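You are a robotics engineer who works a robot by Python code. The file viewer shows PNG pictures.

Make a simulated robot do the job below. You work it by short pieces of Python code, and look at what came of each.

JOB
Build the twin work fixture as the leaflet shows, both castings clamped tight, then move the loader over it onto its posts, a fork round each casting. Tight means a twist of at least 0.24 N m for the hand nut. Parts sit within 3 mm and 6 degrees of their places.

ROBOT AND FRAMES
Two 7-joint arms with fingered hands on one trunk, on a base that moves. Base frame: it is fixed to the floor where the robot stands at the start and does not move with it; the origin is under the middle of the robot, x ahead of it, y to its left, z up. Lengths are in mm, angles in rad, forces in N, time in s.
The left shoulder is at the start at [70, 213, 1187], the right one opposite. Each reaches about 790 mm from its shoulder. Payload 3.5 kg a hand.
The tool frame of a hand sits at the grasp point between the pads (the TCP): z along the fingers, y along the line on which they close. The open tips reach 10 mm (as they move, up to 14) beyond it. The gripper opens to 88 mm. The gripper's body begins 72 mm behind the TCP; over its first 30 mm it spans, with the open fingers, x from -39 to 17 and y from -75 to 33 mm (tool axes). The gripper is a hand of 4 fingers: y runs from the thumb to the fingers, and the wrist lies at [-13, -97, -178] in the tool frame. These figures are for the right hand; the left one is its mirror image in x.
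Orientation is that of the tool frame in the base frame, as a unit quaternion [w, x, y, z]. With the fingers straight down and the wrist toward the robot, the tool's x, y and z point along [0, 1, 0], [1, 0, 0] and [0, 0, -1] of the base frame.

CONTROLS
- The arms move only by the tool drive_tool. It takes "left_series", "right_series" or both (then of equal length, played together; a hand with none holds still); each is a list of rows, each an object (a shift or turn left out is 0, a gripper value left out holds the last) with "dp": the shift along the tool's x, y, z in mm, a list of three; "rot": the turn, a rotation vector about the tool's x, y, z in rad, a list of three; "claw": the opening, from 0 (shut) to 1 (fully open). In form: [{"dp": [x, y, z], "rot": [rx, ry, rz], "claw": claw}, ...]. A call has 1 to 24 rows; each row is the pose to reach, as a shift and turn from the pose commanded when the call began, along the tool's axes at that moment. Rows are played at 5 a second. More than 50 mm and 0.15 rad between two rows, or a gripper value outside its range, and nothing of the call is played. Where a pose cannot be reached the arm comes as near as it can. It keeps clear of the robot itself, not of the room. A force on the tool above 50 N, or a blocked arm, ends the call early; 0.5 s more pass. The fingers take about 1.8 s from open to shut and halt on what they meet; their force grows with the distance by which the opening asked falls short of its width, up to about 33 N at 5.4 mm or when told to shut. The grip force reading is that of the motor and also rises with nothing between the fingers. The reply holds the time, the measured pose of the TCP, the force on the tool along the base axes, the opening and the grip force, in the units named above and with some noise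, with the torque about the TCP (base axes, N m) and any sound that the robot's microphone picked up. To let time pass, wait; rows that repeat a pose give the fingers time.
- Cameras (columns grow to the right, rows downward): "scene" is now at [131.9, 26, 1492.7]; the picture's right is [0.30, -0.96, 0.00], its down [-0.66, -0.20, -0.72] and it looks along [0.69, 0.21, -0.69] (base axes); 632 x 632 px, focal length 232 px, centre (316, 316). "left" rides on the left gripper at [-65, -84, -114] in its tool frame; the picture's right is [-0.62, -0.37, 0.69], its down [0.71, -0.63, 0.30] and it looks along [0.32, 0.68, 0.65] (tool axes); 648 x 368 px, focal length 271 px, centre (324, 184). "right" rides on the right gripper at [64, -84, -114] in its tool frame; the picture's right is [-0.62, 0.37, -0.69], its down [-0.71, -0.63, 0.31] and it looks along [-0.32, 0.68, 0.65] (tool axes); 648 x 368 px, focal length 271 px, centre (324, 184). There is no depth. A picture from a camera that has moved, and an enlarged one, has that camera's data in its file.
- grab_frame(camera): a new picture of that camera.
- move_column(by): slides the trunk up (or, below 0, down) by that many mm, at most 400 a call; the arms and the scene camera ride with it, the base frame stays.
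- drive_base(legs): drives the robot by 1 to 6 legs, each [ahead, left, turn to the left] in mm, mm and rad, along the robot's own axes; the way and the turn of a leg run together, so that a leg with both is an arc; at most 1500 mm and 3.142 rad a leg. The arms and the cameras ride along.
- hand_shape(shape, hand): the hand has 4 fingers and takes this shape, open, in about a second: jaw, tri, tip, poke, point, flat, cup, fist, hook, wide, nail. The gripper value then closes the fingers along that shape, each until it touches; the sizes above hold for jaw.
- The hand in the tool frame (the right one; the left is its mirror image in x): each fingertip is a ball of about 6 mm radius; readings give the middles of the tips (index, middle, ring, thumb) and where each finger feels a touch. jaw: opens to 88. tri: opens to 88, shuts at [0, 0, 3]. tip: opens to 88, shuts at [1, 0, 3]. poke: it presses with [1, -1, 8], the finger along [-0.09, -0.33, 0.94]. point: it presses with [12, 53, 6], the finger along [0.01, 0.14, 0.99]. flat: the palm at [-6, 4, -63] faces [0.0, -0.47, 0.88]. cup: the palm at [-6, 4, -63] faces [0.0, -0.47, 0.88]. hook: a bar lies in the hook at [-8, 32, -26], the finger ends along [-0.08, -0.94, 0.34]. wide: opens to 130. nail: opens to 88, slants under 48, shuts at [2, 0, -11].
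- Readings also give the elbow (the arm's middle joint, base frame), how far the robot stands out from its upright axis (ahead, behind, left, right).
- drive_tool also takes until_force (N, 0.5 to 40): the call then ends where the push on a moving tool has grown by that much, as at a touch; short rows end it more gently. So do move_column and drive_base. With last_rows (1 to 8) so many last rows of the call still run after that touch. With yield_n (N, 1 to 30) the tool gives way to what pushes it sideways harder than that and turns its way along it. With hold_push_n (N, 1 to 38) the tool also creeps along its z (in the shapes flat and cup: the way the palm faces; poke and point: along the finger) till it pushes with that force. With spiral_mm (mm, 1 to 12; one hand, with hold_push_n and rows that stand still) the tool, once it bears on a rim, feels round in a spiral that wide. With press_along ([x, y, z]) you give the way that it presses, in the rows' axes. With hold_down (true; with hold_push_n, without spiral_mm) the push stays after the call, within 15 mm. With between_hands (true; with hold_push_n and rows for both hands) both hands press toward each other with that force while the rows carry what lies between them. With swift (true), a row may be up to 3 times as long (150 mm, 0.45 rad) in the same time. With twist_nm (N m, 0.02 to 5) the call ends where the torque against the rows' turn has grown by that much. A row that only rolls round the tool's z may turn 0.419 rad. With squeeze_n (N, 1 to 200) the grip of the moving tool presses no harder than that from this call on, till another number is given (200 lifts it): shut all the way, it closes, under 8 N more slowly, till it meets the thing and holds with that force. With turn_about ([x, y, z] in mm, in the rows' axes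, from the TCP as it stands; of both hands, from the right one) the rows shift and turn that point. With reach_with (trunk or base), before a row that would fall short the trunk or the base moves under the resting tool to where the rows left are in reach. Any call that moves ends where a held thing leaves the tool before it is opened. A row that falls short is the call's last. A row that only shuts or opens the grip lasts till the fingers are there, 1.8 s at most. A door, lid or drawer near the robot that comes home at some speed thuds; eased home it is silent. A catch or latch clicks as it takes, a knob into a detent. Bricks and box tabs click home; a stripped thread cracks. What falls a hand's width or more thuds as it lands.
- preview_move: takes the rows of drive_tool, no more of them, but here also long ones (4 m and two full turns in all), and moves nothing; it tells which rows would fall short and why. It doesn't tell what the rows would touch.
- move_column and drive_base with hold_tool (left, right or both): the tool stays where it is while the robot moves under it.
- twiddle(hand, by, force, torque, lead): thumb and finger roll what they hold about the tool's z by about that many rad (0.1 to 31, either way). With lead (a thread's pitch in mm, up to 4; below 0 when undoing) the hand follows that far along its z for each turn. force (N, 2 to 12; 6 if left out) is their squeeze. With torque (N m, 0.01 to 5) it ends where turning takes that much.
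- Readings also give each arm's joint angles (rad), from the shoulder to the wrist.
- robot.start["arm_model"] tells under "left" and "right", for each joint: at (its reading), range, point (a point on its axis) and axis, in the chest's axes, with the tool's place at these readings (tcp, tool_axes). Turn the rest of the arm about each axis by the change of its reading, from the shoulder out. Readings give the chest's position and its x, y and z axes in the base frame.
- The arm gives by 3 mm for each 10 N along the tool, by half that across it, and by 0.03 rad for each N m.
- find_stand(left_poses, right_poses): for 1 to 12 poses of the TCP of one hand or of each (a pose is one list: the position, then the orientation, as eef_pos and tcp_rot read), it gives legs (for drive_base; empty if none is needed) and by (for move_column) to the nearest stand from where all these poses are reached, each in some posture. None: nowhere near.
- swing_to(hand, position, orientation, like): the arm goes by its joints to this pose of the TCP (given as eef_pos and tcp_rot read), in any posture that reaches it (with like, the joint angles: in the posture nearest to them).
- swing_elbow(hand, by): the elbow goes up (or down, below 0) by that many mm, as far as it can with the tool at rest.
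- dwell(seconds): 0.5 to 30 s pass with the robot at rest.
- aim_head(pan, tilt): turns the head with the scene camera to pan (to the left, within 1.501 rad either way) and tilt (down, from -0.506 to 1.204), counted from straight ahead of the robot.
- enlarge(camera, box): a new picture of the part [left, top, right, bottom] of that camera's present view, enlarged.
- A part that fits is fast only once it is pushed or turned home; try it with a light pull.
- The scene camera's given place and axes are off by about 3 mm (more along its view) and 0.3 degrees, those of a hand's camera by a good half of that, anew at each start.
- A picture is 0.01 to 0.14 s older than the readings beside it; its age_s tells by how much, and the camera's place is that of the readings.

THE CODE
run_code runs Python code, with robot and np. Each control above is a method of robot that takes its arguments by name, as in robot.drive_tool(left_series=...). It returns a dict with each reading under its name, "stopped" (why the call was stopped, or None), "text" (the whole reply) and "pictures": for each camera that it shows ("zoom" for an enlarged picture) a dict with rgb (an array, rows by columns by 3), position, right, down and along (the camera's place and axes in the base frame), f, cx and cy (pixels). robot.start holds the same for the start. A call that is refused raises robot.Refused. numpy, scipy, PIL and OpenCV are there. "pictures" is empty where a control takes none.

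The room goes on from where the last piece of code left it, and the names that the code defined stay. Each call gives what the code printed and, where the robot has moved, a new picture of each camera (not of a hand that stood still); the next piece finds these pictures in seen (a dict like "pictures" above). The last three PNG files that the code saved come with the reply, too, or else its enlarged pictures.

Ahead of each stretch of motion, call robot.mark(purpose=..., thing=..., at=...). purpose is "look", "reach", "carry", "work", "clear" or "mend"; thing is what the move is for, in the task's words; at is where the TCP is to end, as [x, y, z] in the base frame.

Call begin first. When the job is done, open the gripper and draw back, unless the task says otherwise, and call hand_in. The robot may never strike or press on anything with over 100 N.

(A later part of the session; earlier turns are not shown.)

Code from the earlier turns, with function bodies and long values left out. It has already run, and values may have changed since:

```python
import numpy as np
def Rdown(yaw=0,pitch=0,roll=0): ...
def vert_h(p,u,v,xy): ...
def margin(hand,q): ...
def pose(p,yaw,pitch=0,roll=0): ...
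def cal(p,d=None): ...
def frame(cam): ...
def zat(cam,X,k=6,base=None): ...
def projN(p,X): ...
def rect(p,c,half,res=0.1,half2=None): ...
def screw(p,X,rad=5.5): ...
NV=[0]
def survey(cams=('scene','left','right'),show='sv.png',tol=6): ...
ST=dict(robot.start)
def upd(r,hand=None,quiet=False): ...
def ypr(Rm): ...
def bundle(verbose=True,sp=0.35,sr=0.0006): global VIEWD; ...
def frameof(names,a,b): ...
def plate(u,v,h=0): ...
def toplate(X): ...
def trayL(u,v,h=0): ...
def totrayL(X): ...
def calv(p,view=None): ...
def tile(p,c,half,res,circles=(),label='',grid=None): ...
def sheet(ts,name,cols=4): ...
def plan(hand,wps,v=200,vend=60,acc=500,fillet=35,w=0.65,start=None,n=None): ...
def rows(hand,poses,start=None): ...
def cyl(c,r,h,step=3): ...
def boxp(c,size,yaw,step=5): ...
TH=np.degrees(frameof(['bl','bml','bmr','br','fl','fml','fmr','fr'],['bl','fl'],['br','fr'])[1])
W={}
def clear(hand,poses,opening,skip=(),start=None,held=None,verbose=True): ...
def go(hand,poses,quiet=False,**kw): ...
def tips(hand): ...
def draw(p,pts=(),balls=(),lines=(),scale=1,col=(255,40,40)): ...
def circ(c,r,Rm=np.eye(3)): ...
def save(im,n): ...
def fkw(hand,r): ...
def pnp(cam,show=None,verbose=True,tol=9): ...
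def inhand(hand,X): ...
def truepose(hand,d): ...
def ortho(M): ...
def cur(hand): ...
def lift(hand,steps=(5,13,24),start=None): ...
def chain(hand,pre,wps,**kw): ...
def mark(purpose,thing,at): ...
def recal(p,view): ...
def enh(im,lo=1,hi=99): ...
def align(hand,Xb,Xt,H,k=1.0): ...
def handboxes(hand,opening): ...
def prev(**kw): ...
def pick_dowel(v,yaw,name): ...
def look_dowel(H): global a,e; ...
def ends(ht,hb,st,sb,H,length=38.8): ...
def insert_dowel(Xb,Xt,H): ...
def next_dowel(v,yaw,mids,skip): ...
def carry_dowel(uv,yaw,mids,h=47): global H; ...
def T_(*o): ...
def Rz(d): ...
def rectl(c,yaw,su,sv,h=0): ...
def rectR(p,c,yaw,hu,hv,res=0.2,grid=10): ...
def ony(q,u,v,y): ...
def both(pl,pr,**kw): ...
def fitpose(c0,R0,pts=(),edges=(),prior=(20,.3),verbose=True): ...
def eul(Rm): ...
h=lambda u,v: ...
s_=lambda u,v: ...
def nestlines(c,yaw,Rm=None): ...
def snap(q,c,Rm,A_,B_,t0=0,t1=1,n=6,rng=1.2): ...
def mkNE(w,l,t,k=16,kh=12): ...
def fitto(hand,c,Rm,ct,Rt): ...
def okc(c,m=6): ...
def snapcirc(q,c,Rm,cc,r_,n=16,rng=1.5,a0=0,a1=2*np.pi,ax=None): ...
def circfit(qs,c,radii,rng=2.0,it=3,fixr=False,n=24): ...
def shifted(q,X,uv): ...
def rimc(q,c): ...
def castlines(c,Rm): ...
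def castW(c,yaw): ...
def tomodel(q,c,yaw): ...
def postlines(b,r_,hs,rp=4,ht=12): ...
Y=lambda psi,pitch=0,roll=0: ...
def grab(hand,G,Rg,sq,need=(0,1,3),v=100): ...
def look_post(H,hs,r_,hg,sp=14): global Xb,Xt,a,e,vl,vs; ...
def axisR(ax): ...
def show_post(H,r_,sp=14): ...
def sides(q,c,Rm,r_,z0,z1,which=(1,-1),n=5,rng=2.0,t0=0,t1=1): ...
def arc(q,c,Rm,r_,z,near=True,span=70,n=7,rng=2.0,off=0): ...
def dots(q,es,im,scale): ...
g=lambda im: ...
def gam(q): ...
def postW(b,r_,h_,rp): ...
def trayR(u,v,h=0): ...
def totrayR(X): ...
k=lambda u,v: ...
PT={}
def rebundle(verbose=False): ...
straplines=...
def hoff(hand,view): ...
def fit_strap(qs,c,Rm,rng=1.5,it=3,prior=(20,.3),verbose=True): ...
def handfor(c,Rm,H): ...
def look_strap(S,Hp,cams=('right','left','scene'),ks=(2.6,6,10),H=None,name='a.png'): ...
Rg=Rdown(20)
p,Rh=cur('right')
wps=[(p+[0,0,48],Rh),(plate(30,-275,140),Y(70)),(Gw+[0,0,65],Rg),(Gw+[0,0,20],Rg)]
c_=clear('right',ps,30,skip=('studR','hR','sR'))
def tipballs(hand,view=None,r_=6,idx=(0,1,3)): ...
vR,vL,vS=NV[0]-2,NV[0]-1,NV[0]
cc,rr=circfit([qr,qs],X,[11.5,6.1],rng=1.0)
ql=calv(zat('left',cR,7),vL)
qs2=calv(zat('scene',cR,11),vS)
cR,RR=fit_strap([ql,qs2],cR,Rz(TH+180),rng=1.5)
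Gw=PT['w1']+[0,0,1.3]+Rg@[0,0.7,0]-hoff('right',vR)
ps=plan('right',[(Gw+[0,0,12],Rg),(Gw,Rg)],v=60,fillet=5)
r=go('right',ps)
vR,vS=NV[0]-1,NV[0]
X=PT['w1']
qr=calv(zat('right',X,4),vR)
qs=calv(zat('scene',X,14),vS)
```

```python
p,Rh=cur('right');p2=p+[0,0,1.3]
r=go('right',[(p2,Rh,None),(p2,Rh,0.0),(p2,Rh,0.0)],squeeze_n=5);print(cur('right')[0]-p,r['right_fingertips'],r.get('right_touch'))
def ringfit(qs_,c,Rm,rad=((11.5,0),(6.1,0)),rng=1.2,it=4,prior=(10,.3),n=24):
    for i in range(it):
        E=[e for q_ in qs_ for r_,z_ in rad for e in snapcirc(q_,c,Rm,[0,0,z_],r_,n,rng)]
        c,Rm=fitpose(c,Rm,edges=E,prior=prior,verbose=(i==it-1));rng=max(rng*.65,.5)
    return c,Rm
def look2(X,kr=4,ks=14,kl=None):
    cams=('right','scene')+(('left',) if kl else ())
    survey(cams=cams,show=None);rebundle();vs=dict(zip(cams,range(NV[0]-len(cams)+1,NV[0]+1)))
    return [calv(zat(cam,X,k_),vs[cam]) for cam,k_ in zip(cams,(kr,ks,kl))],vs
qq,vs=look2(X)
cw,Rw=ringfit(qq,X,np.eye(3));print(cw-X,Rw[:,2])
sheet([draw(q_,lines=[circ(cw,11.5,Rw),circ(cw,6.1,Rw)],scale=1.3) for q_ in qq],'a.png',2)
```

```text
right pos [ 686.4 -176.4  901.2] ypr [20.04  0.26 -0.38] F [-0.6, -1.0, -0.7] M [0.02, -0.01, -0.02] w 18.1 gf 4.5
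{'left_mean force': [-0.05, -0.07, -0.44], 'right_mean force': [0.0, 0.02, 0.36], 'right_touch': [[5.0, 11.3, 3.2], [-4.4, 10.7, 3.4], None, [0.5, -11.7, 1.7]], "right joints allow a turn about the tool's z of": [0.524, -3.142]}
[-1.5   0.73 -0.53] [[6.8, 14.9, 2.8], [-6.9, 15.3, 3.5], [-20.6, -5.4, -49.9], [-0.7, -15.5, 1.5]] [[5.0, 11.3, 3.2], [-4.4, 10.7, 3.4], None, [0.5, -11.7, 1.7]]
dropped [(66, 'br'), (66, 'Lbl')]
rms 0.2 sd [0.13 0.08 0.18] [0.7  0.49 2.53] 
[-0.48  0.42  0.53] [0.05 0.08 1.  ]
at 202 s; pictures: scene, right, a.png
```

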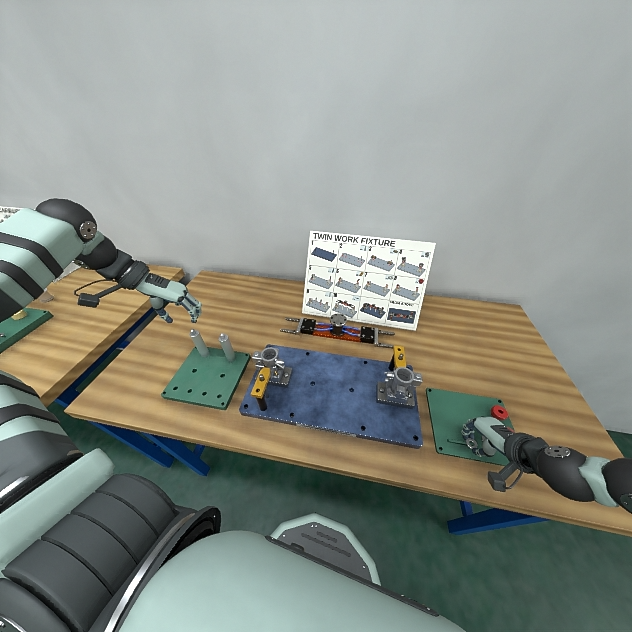

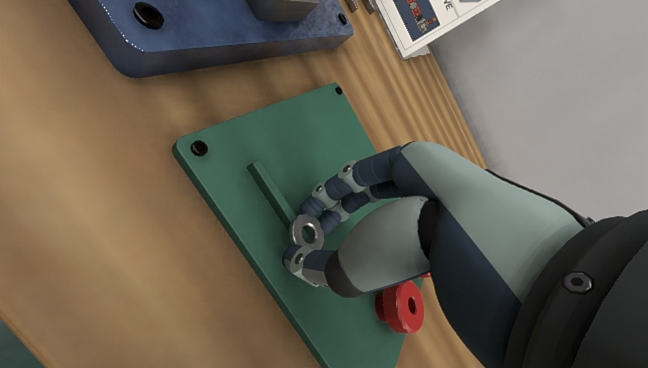

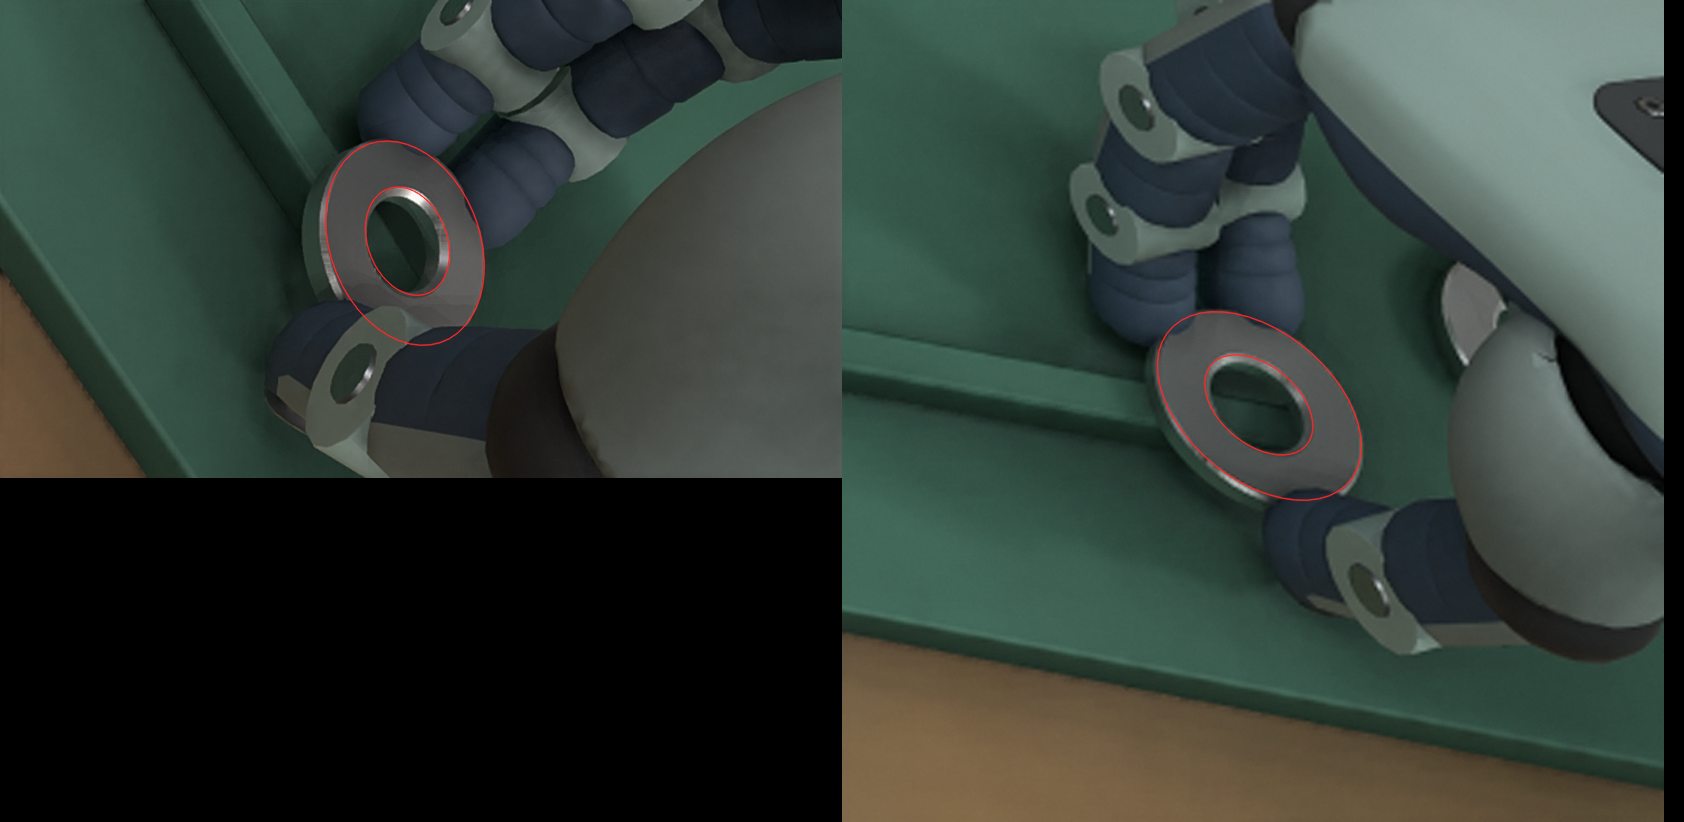

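```python
p,Rh=cur('right');WH=(Rh.T@(cw-p-hoff('right',vs['right'])),Rh.T@Rw);print(WH[0],WH[1][:,2])
RT=Y(80);pT=plate(-62,168,121)-RT@WH[0]
wps=[(p+[0,0,50],Rh),(plate(-105,-225,150),Y(40)),(plate(-85,90,155),Y(75)),(pT+[0,0,25],RT),(pT,RT)]
ps=plan('right',wps,v=210,fillet=50);print(len(ps))
c_=clear('right',ps,18,skip=('w1',))
if okc(c_,4) and prev(right=ps):
    mark('carry','washer',pT-[0,0,23])
    r=go('right',ps);print(cur('right')[0]-pT,r['right_fingertips'],r.get('right_touch'));W.pop('w1',None)
    S=plate(-62,168,106);qq,vs=look2(S+[0,0,7],3.6,16,8)
    p,Rh=cur('right');p=p+hoff('right',vs['right'])
    cw,Rw=ringfit(qq[:2],p+Rh@WH[0],Rh@WH[1]);print(toplate(cw),Rz(-TH)@Rw[:,2])
    sheet([draw(q_,lines=[circ(cw,11.5,Rw),circ(cw,6.1,Rw),circ(S,5),circ(plate(-62,168,90.8),6.5)],scale=1.3) for q_ in (qq[0],qq[2],qq[1])],'a.png',2)
```

```text
[ 0.61 -0.02  0.89] [ 0.05  0.08 -1.  ]
18
clearance (mm,row,box) {'studL': (8.7, 18, 0), 'castL': (23.3, 18, 0), 'hL': (22.1, 18, 0), 'w2': (20.6, 1, 0), 'sL': (22.5, 18, 0)}
preview: every row is in reach
right pos [ 649.4  336.1 1024.8] ypr [86.45 -0.22 -0.24] F [-0.7, 0.1, -0.4] M [0.0, 0.01, -0.03] w 16.4 gf 4.9
{'right_touch': [[5.1, 10.6, 2.8], [-4.2, 10.9, 2.6], None, [-0.7, -10.9, 3.1]], "right joints allow a turn about the tool's z of": [0.349, -0.524]}
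[0.46 0.89 0.62] [[6.8, 14.9, 2.8], [-6.9, 13.7, 2.9], [-20.6, -5.3, -52.8], [-0.3, -15.9, 2.7]] [[5.1, 10.6, 2.8], [-4.2, 10.9, 2.6], None, [-0.7, -10.9, 3.1]]
dropped [(68, 'br'), (69, 'Lbr')]
rms 0.2 sd [0.2  0.19 0.34] [1.06 1.09 4.26] 
[-61.11 169.74 120.38] [-0.08  0.09  0.99]
at 206 s; pictures: scene, right, a.png
```

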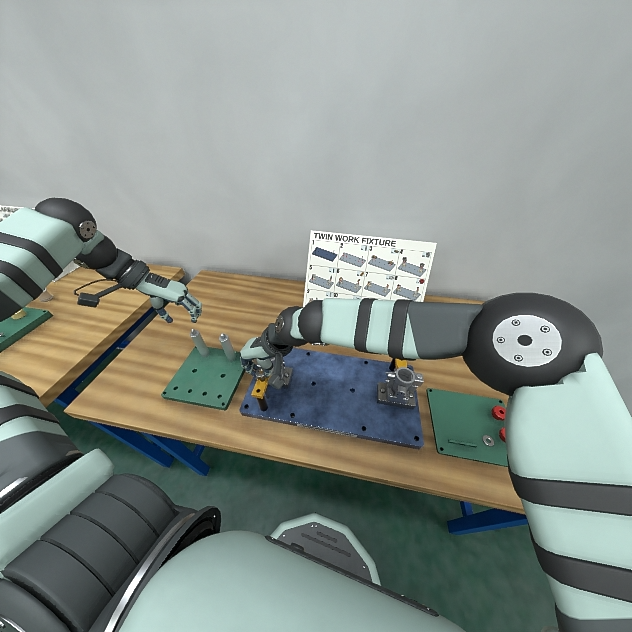

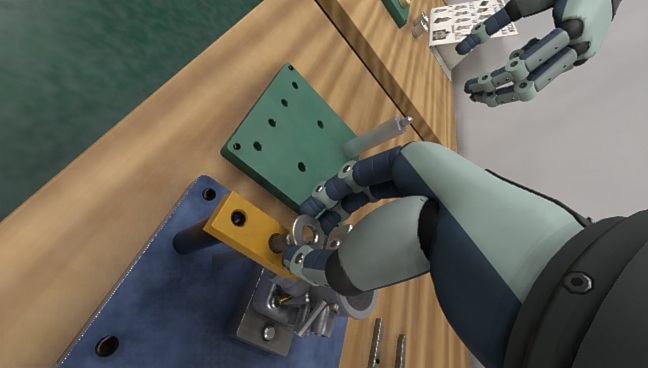

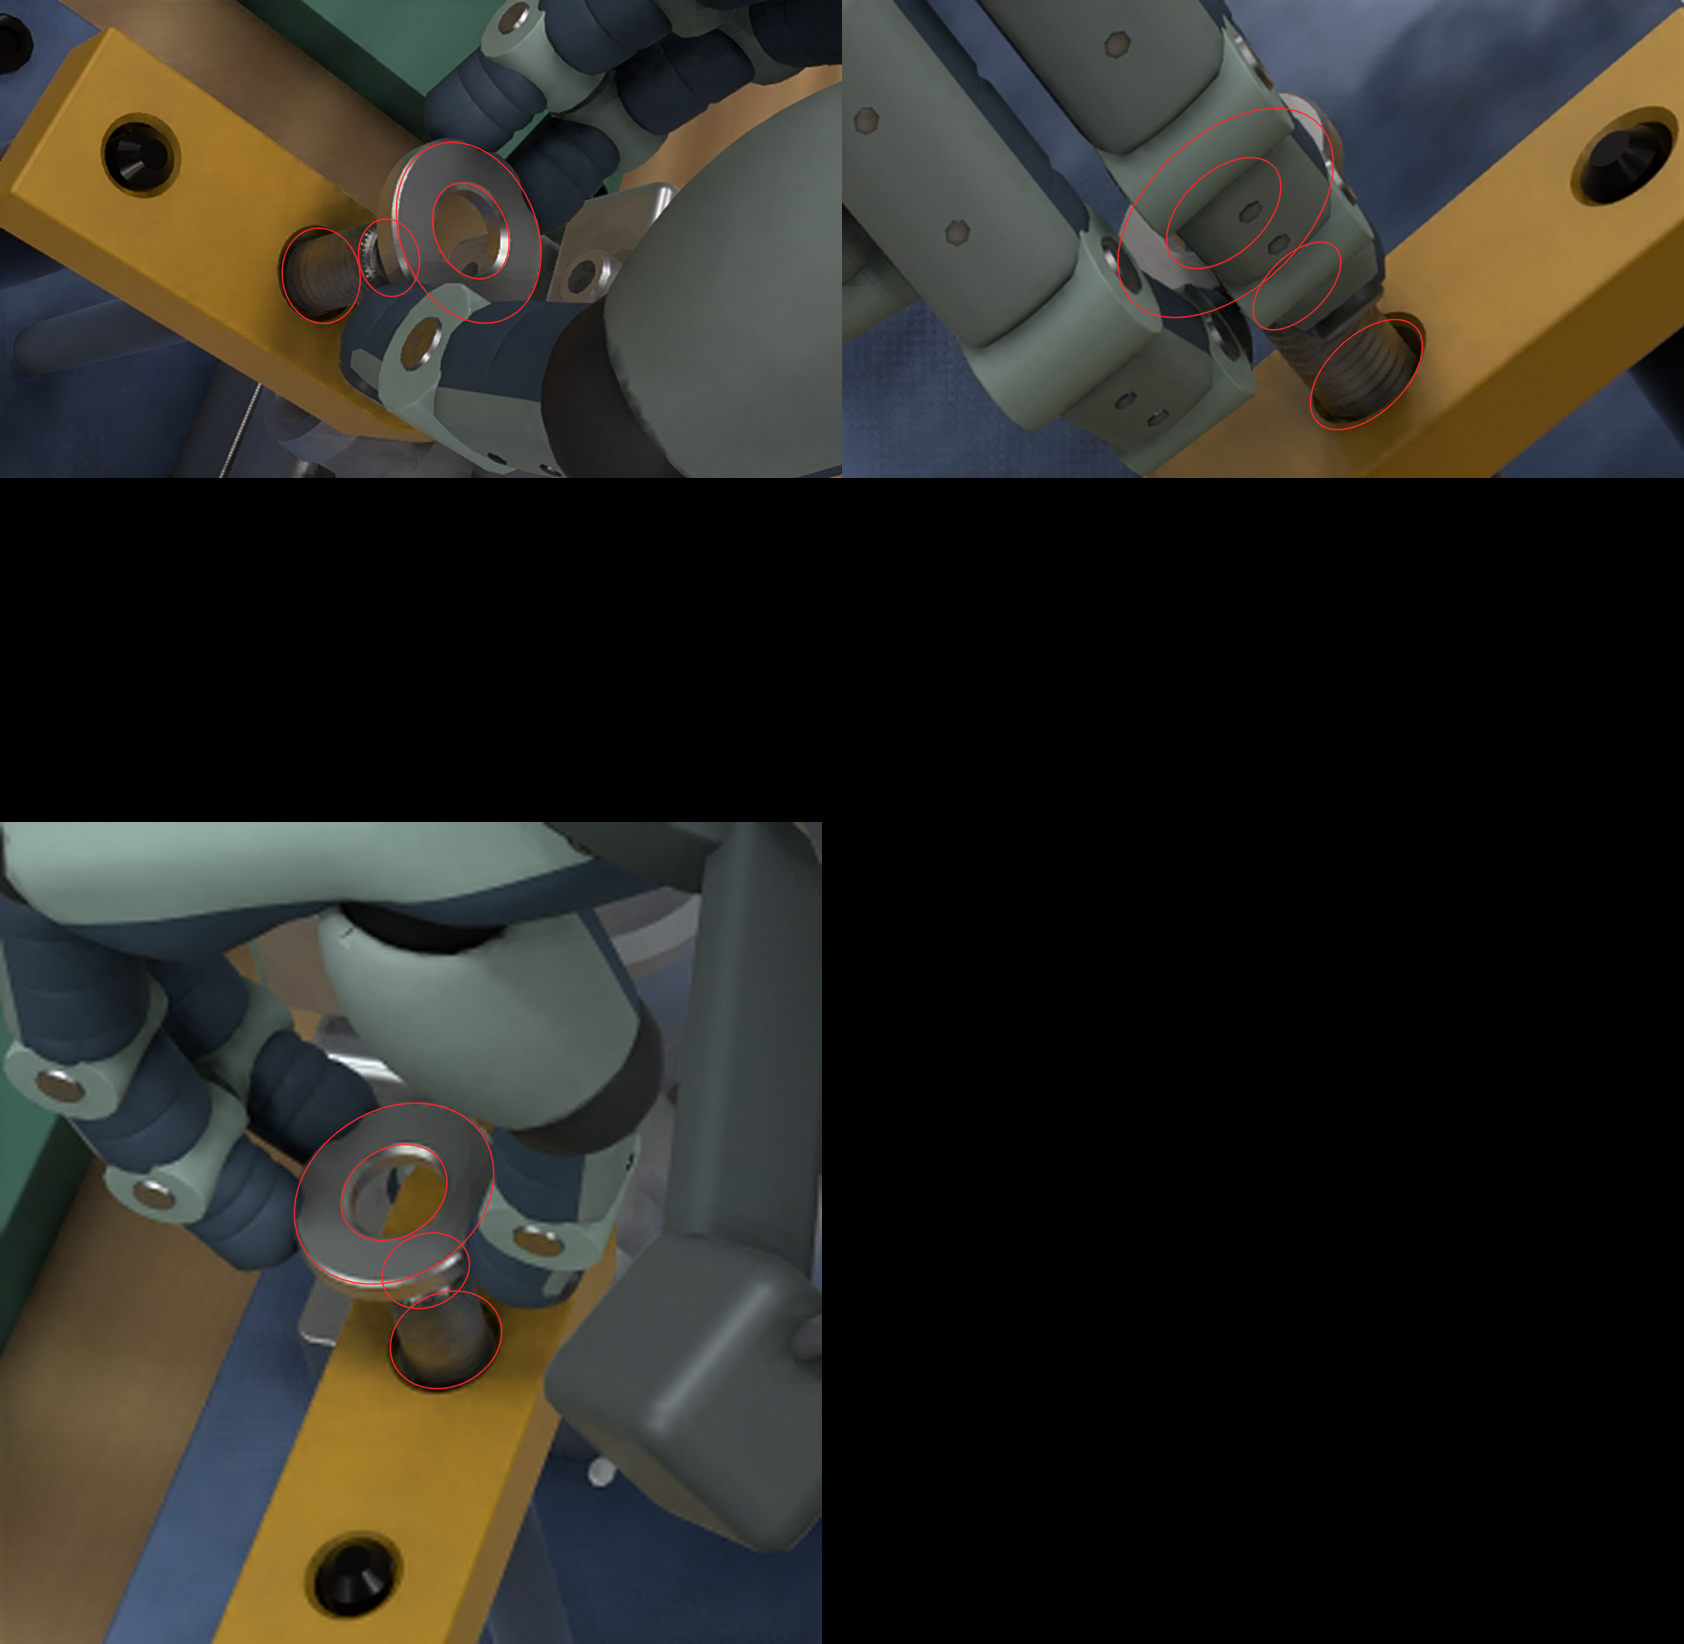

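```python
print('from grip',toplate(p+Rh@WH[0]))
ql=qq[2]
def oncirc(q_,uvs,c,Rm,r_,z_=0):
    out=[]
    for uv in uvs:
        t=np.linspace(0,2*np.pi,360);M=np.c_[r_*np.cos(t),r_*np.sin(t),z_+0*t];d=np.linalg.norm(projN(q_,c+M@Rm.T)-uv,axis=1);i=d.argmin()
        out.append((q_,M[i],M[i]+3*np.array([-np.sin(t[i]),np.cos(t[i]),0]),np.array(uv),3))
    return out
uvs=[((x-842)/1.3,y/1.3) for x,y in [(1287,93),(1315,102),(1335,125),(1344,155)]]
c_,R_=cw,Rw
for it in range(4):
    E=[e for q_ in qq[:2] for r_ in (11.5,6.1) for e in snapcirc(q_,c_,R_,[0,0,0],r_,24,.7)]+oncirc(ql,uvs,c_,R_,11.9,-.4)
    c_,R_=fitpose(c_,R_,edges=E,prior=(10,.3),verbose=it==3)
print(toplate(c_),Rz(-TH)@R_[:,2]);cw,Rw=c_,R_
sheet([draw(q_,lines=[circ(cw,11.5,Rw),circ(cw,6.1,Rw),circ(S,5),circ(plate(-62,168,90.8),6.5)],scale=1.) for q_ in (qq[0],qq[2],qq[1])],'a.png',3)
```

```text
from grip [-62.34 169.27 121.77]
rms 0.3 sd [0.04 0.05 0.07] [ 1.92  1.63 16.65] 
[-61.91 169.28 121.43] [-0.1   0.1   0.99]
at 206 s; pictures: a.png
```

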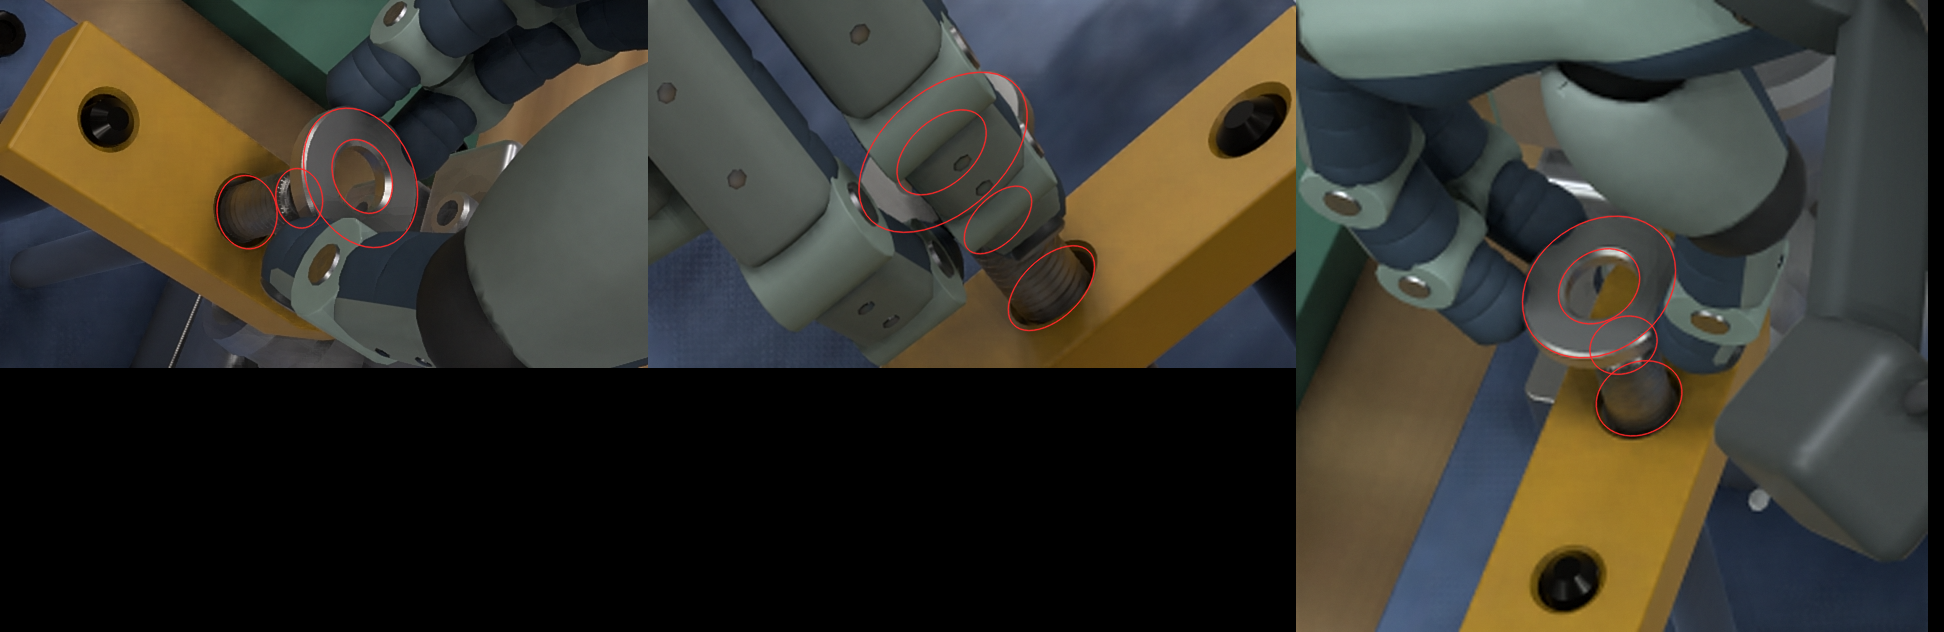

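```python
pF,RF=align('right',cw-1.5*Rw[:,2],cw+10*Rw[:,2],plate(-62.1,168,98.5),k=0.7);print(toplate(pF),ypr(RF))
ps=plan('right',[(pF+[0,0,15],RF),(pF,RF)],v=35,fillet=2);print(len(ps))
c_=clear('right',ps,18,skip=('studL','sL'))
if okc(c_,3) and prev(right=ps):
    mark('carry','washer',pF)
    r=go('right',ps,until_force=3);print(cur('right')[0]-pF,r['right_fingertips'],r.get('right_touch'))
    qq,vs=look2(S-[0,0,5],3.6,16,8)
    sheet([draw(q_,lines=[circ(S,5),circ(plate(-62,168,100),11.5)],scale=1.) for q_ in (qq[0],qq[2],qq[1])],'a.png',3)
```

```text
[-61.07 167.43 100.93] [86.51  3.19  4.46]
4
clearance (mm,row,box) {'castL': (9.0, 4, 0), 'hL': (11.3, 4, 0)}
preview: every row is in reach
right pos [ 650.4  332.9 1003.9] ypr [86.41  3.52  4.82] F [0.2, 1.2, 1.1] M [0.01, -0.02, 0.03] w 16.4 gf 5.2
{'right_touch': [[4.4, 10.7, 2.5], [-7.0, 11.5, 5.2], None, [0.2, -11.4, 3.2]], "right joints allow a turn about the tool's z of": [0.698, -0.698]}
[ 0.15 -0.22  0.53] [[6.9, 14.6, 4.6], [-6.9, 13.7, 2.9], [-20.6, -5.3, -52.8], [-0.2, -15.5, 3.0]] [[4.4, 10.7, 2.5], [-7.0, 11.5, 5.2], None, [0.2, -11.4, 3.2]]
dropped [(71, 'br'), (71, 'Lbl'), (72, 'Lbr')]
at 208 s; pictures: scene, right, a.png
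```

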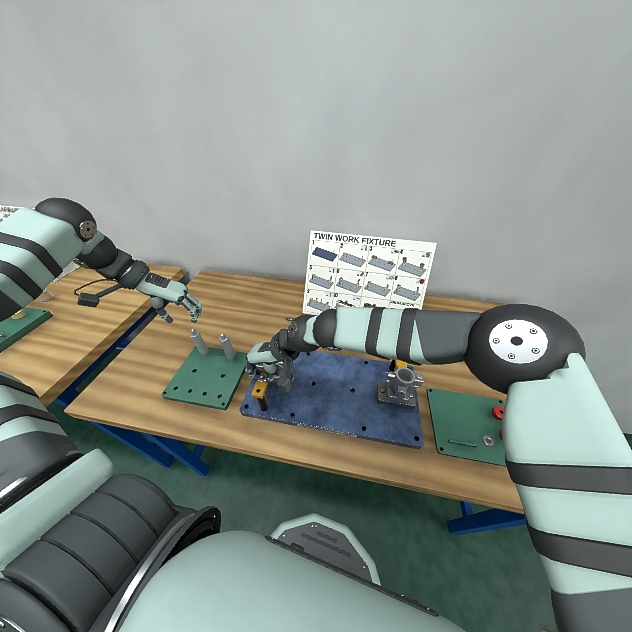

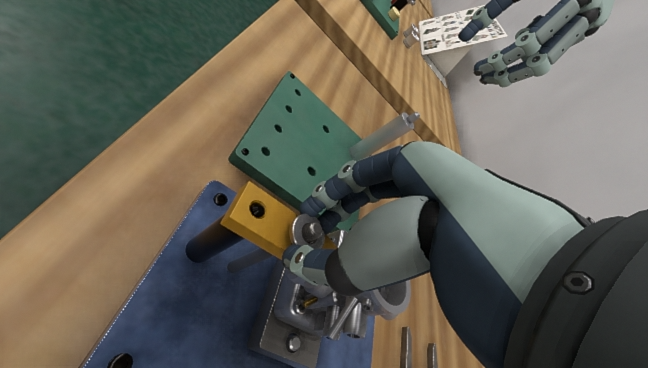

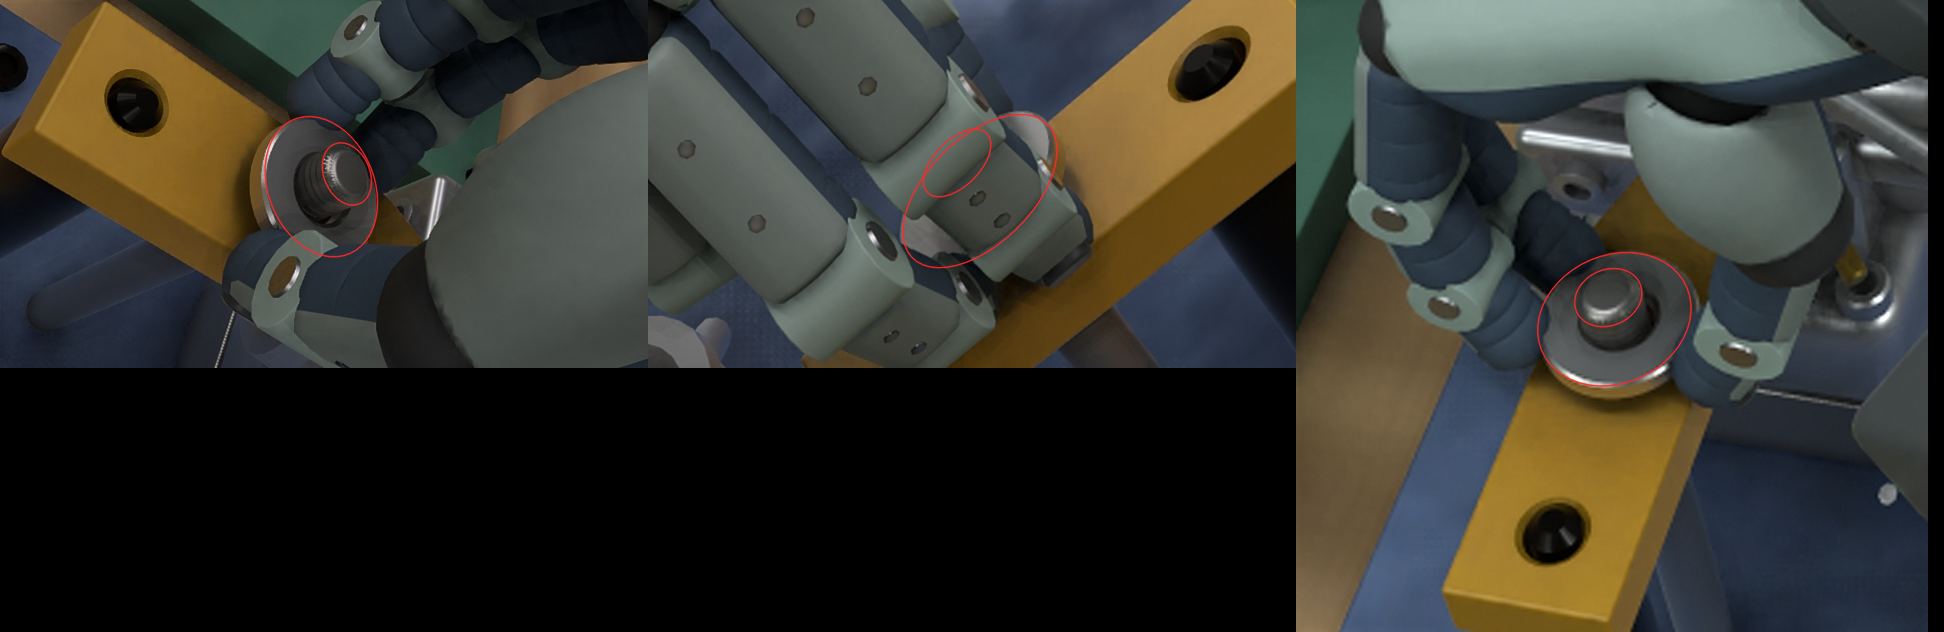

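```python
p,Rh=cur('right')
up=plate(-66,150,150)
ps=[(p,Rh,30/88)]+plan('right',[(p+[0,0,25],Rh),(up,Y(78))],v=180,fillet=15)
c_=clear('right',ps,30,skip=('studL','sL'));clear('right',[(up,Y(78),None)],88,start=(up,Y(78)))
if okc(c_,3) and prev(right=ps):
    mark('clear','washer',up)
    r=go('right',ps)
    mark('reach','washer',PT['w2'])
    r=upd(robot.hand_shape(shape='nail',hand='right'),'right');print(r['right_fingertips'])
    qq,vs=look2(S-[0,0,10],5,16,8)
    sheet([draw(q_,lines=[circ(S,5),circ(plate(-62,168,93.8),11.5)],scale=1.) for q_ in (qq[0],qq[2],qq[1])],'a.png',3)
```

```text
clearance (mm,row,box) {'castL': (9.4, 1, 0), 'hL': (11.4, 1, 0)}
clearance (mm,row,box) {}
preview: every row is in reach
right pos [ 648.7  315.7 1050.8] ypr [85.07  0.01 -0.23] F [0.2, 0.7, 0.6] M [-0.02, -0.02, -0.01] w 28.5 gf 0.1
{"right joints allow a turn about the tool's z of": [0.524, -0.698]}
right pos [ 648.9  315.7 1051.3] ypr [85.07  0.01 -0.23] F [-0.9, 1.3, 0.7] M [-0.02, -0.02, 0.0] w 83.7 gf 0.1
[[0.9, 51.0, 2.3], [-6.1, -3.7, -37.2], [-20.1, -5.6, -47.3], [-0.5, -49.1, 2.3]]
dropped [(74, 'br'), (74, 'Lbl'), (75, 'Lbr')]
at 212 s; pictures: scene, right, a.png
```

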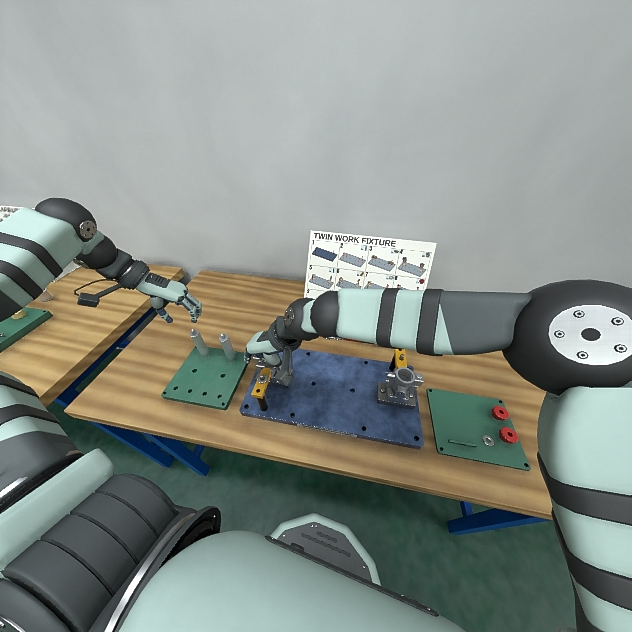

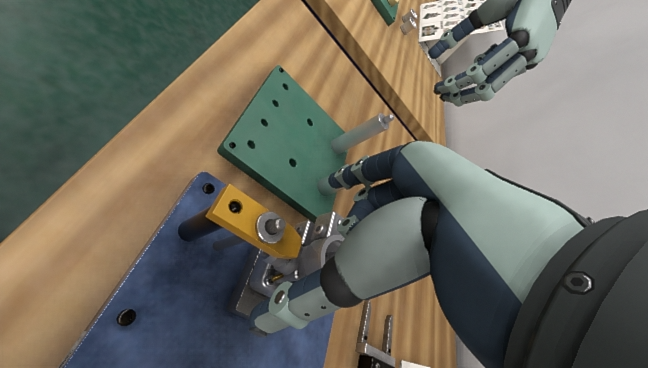

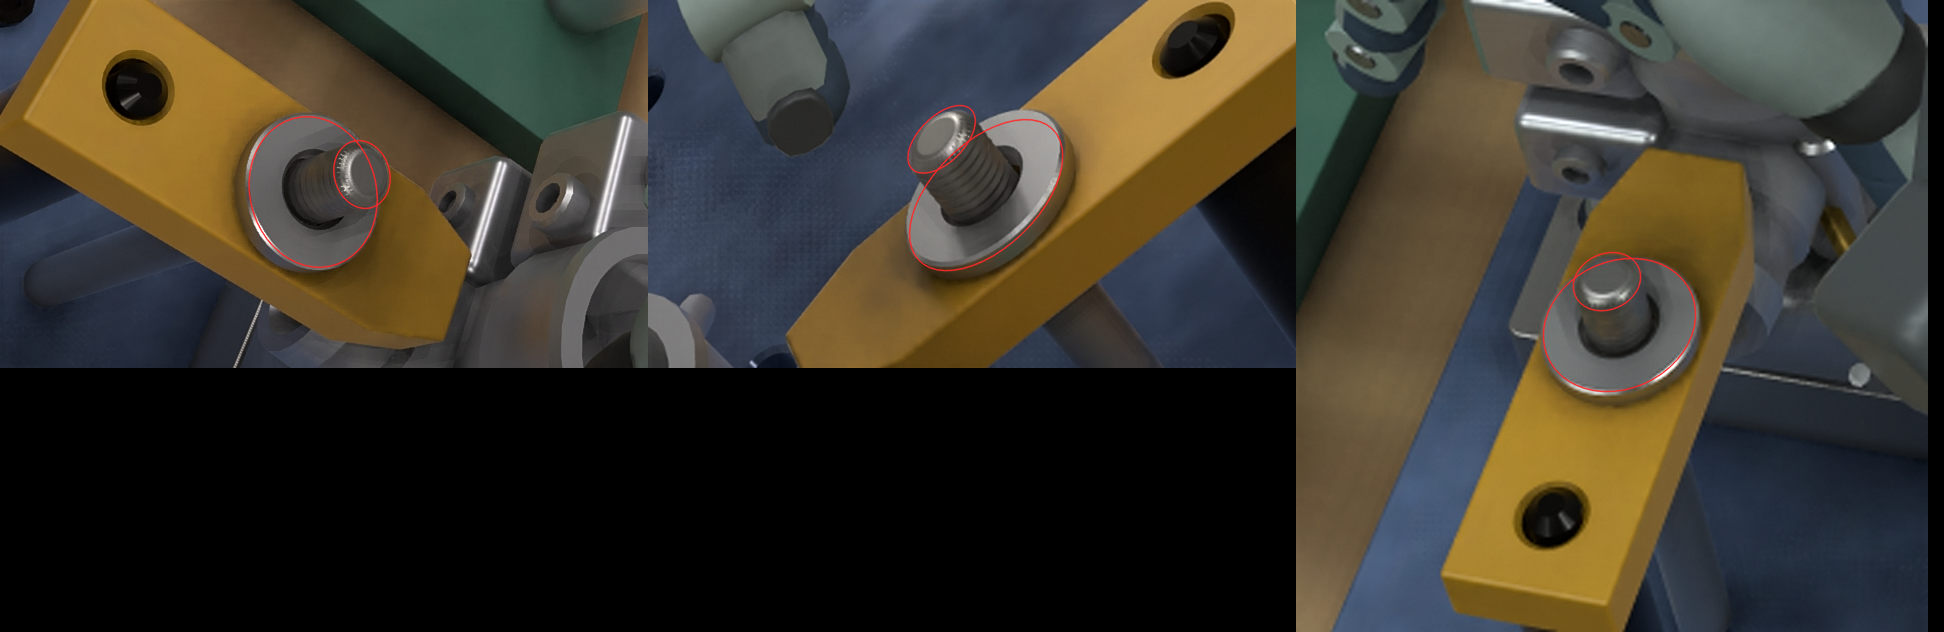

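```python
qs=calv(zat('scene',PT['w2'],14),vs['scene']);save(draw(qs,lines=[circ(PT['w2'],11.5),circ(PT['w2'],6.1)]),'a.png')
print(PT['w2'],totrayR(PT['w2']))
c_,R_=ringfit([qs],PT['w2'],np.eye(3),prior=((5,5,.05),.001));print(c_-PT['w2'])
Rg=Rdown(50);Gw=PT['w2']+[0,0,22]
wps=[(plate(-85,60,158),Y(72),34/88),(plate(-75,-250,155),Y(50)),(Gw+[0,0,60],Rg),(Gw,Rg)]
ps=plan('right',wps,v=240,fillet=60);print(len(ps))
cl=clear('right',ps[:6],88);cl2=clear('right',ps[6:],36,start=ps[5][:2])
if np.linalg.norm(c_-PT['w2'])<2 and okc(cl,6) and okc(cl2,3) and prev(right=ps):
    mark('reach','washer',PT['w2'])
    r=go('right',ps);print(cur('right')[0]-Gw,r['right_fingertips'])
    X=PT['w2'];qq,vs=look2(X+[0,0,12],2.8,10)
    sheet([draw(q_,lines=[circ(X,11.5),circ(X,6.1)],balls=tipballs('right',vs['right'],idx=(0,3)),scale=1.3) for q_ in qq],'a.png',2)
```

```text
[ 710.07 -217.73  891.44] [-36.77 -23.17   3.67]
rms 0.15 sd [0.06 0.07 0.05] [0.06 0.06 0.06] 
[ 0.45 -0.09  0.01]
16
clearance (mm,row,box) {}
clearance (mm,row,box) {'n2': (16.2, 10, 0), 'w2': (13.0, 10, 0)}
preview: every row is in reach
right pos [ 707.1 -218.6  914.2] ypr [50.01  0.07  0.15] F [0.6, 0.0, 0.6] M [0.02, 0.01, 0.02] w 34.1 gf 0.1
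{"right joints allow a turn about the tool's z of": [5.061, -2.793]}
[-1.98 -0.33  2.02] [[1.2, 23.3, -11.6], [-6.8, -2.8, -38.5], [-21.6, -5.9, -46.3], [0.7, -23.6, -10.6]]
dropped [(77, 'br'), (77, 'Lbl')]
at 216 s; pictures: scene, right, a.png
```

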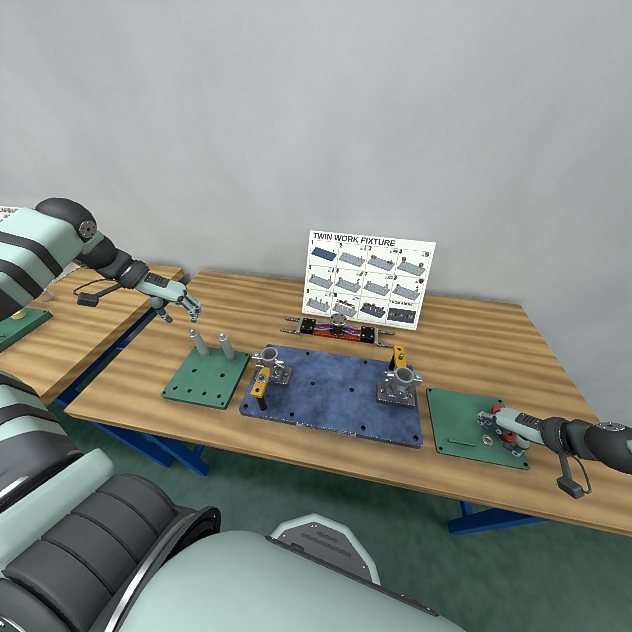

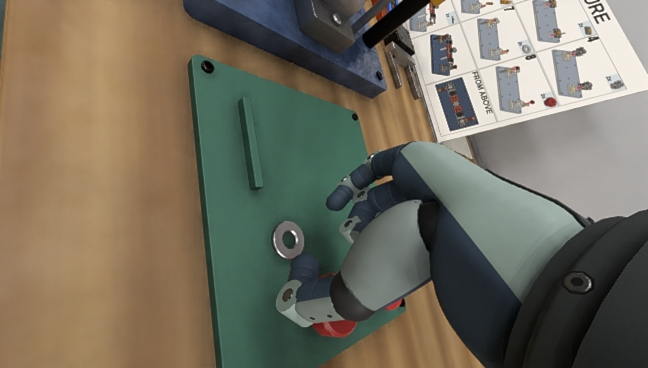

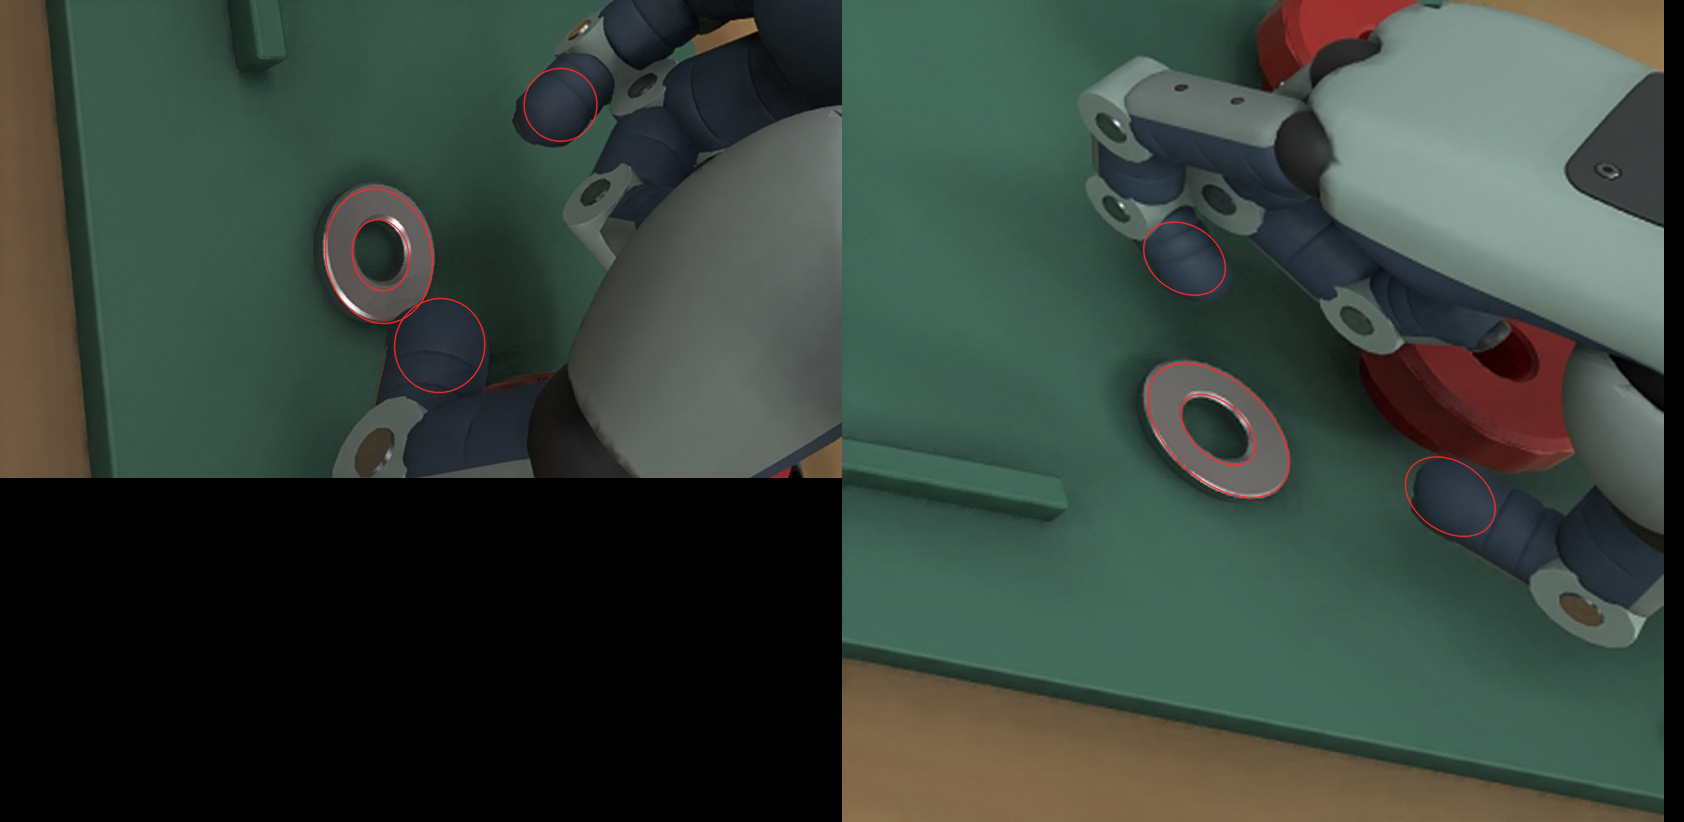

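```python
c_,R_=ringfit(qq,PT['w2'],np.eye(3),prior=((5,5,.3),.001));print(c_-PT['w2']);PT['w2']=c_
Gw=np.r_[c_[:2],888.2+0.5]-Rg@[0.9,-0.2,0]-hoff('right',vs['right'])
ps=plan('right',[(Gw+[0,0,12],Rg),(Gw,Rg)],v=60,fillet=5)
mark('reach','washer',Gw-[0,0,4])
r=go('right',ps,until_force=3);print(cur('right')[0]-Gw,r.get('right_touch'),r['right_fingertips'])
qq,vs=look2(c_+[0,0,4],3.2,12)
print(inhand('right',c_-hoff('right',vs['right'])))
sheet([draw(q_,lines=[circ(c_,11.5),circ(c_,6.1)],balls=tipballs('right',vs['right'],idx=(0,3)),scale=1.3) for q_ in qq],'a.png',2)
```

```text
rms 0.16 sd [0.08 0.04 0.1 ] [0.06 0.06 0.06] 
[-0.5   0.54  1.41]
right pos [ 709.8 -217.8  888.7] ypr [50.01  0.03  0.25] F [-0.5, -0.4, -0.1] M [-0.01, 0.0, -0.03] w 34.1 gf 0.1
{"right joints allow a turn about the tool's z of": [5.061, -2.793]}
[-0.39  1.01 -3.04] None [[1.2, 23.3, -11.6], [-6.8, -2.8, -38.5], [-21.6, -5.9, -46.3], [0.7, -23.6, -10.6]]
dropped [(79, 'br'), (79, 'Lbl')]
[ 0.44 -0.08 -4.54]
at 217 s; pictures: scene, right, a.png
```

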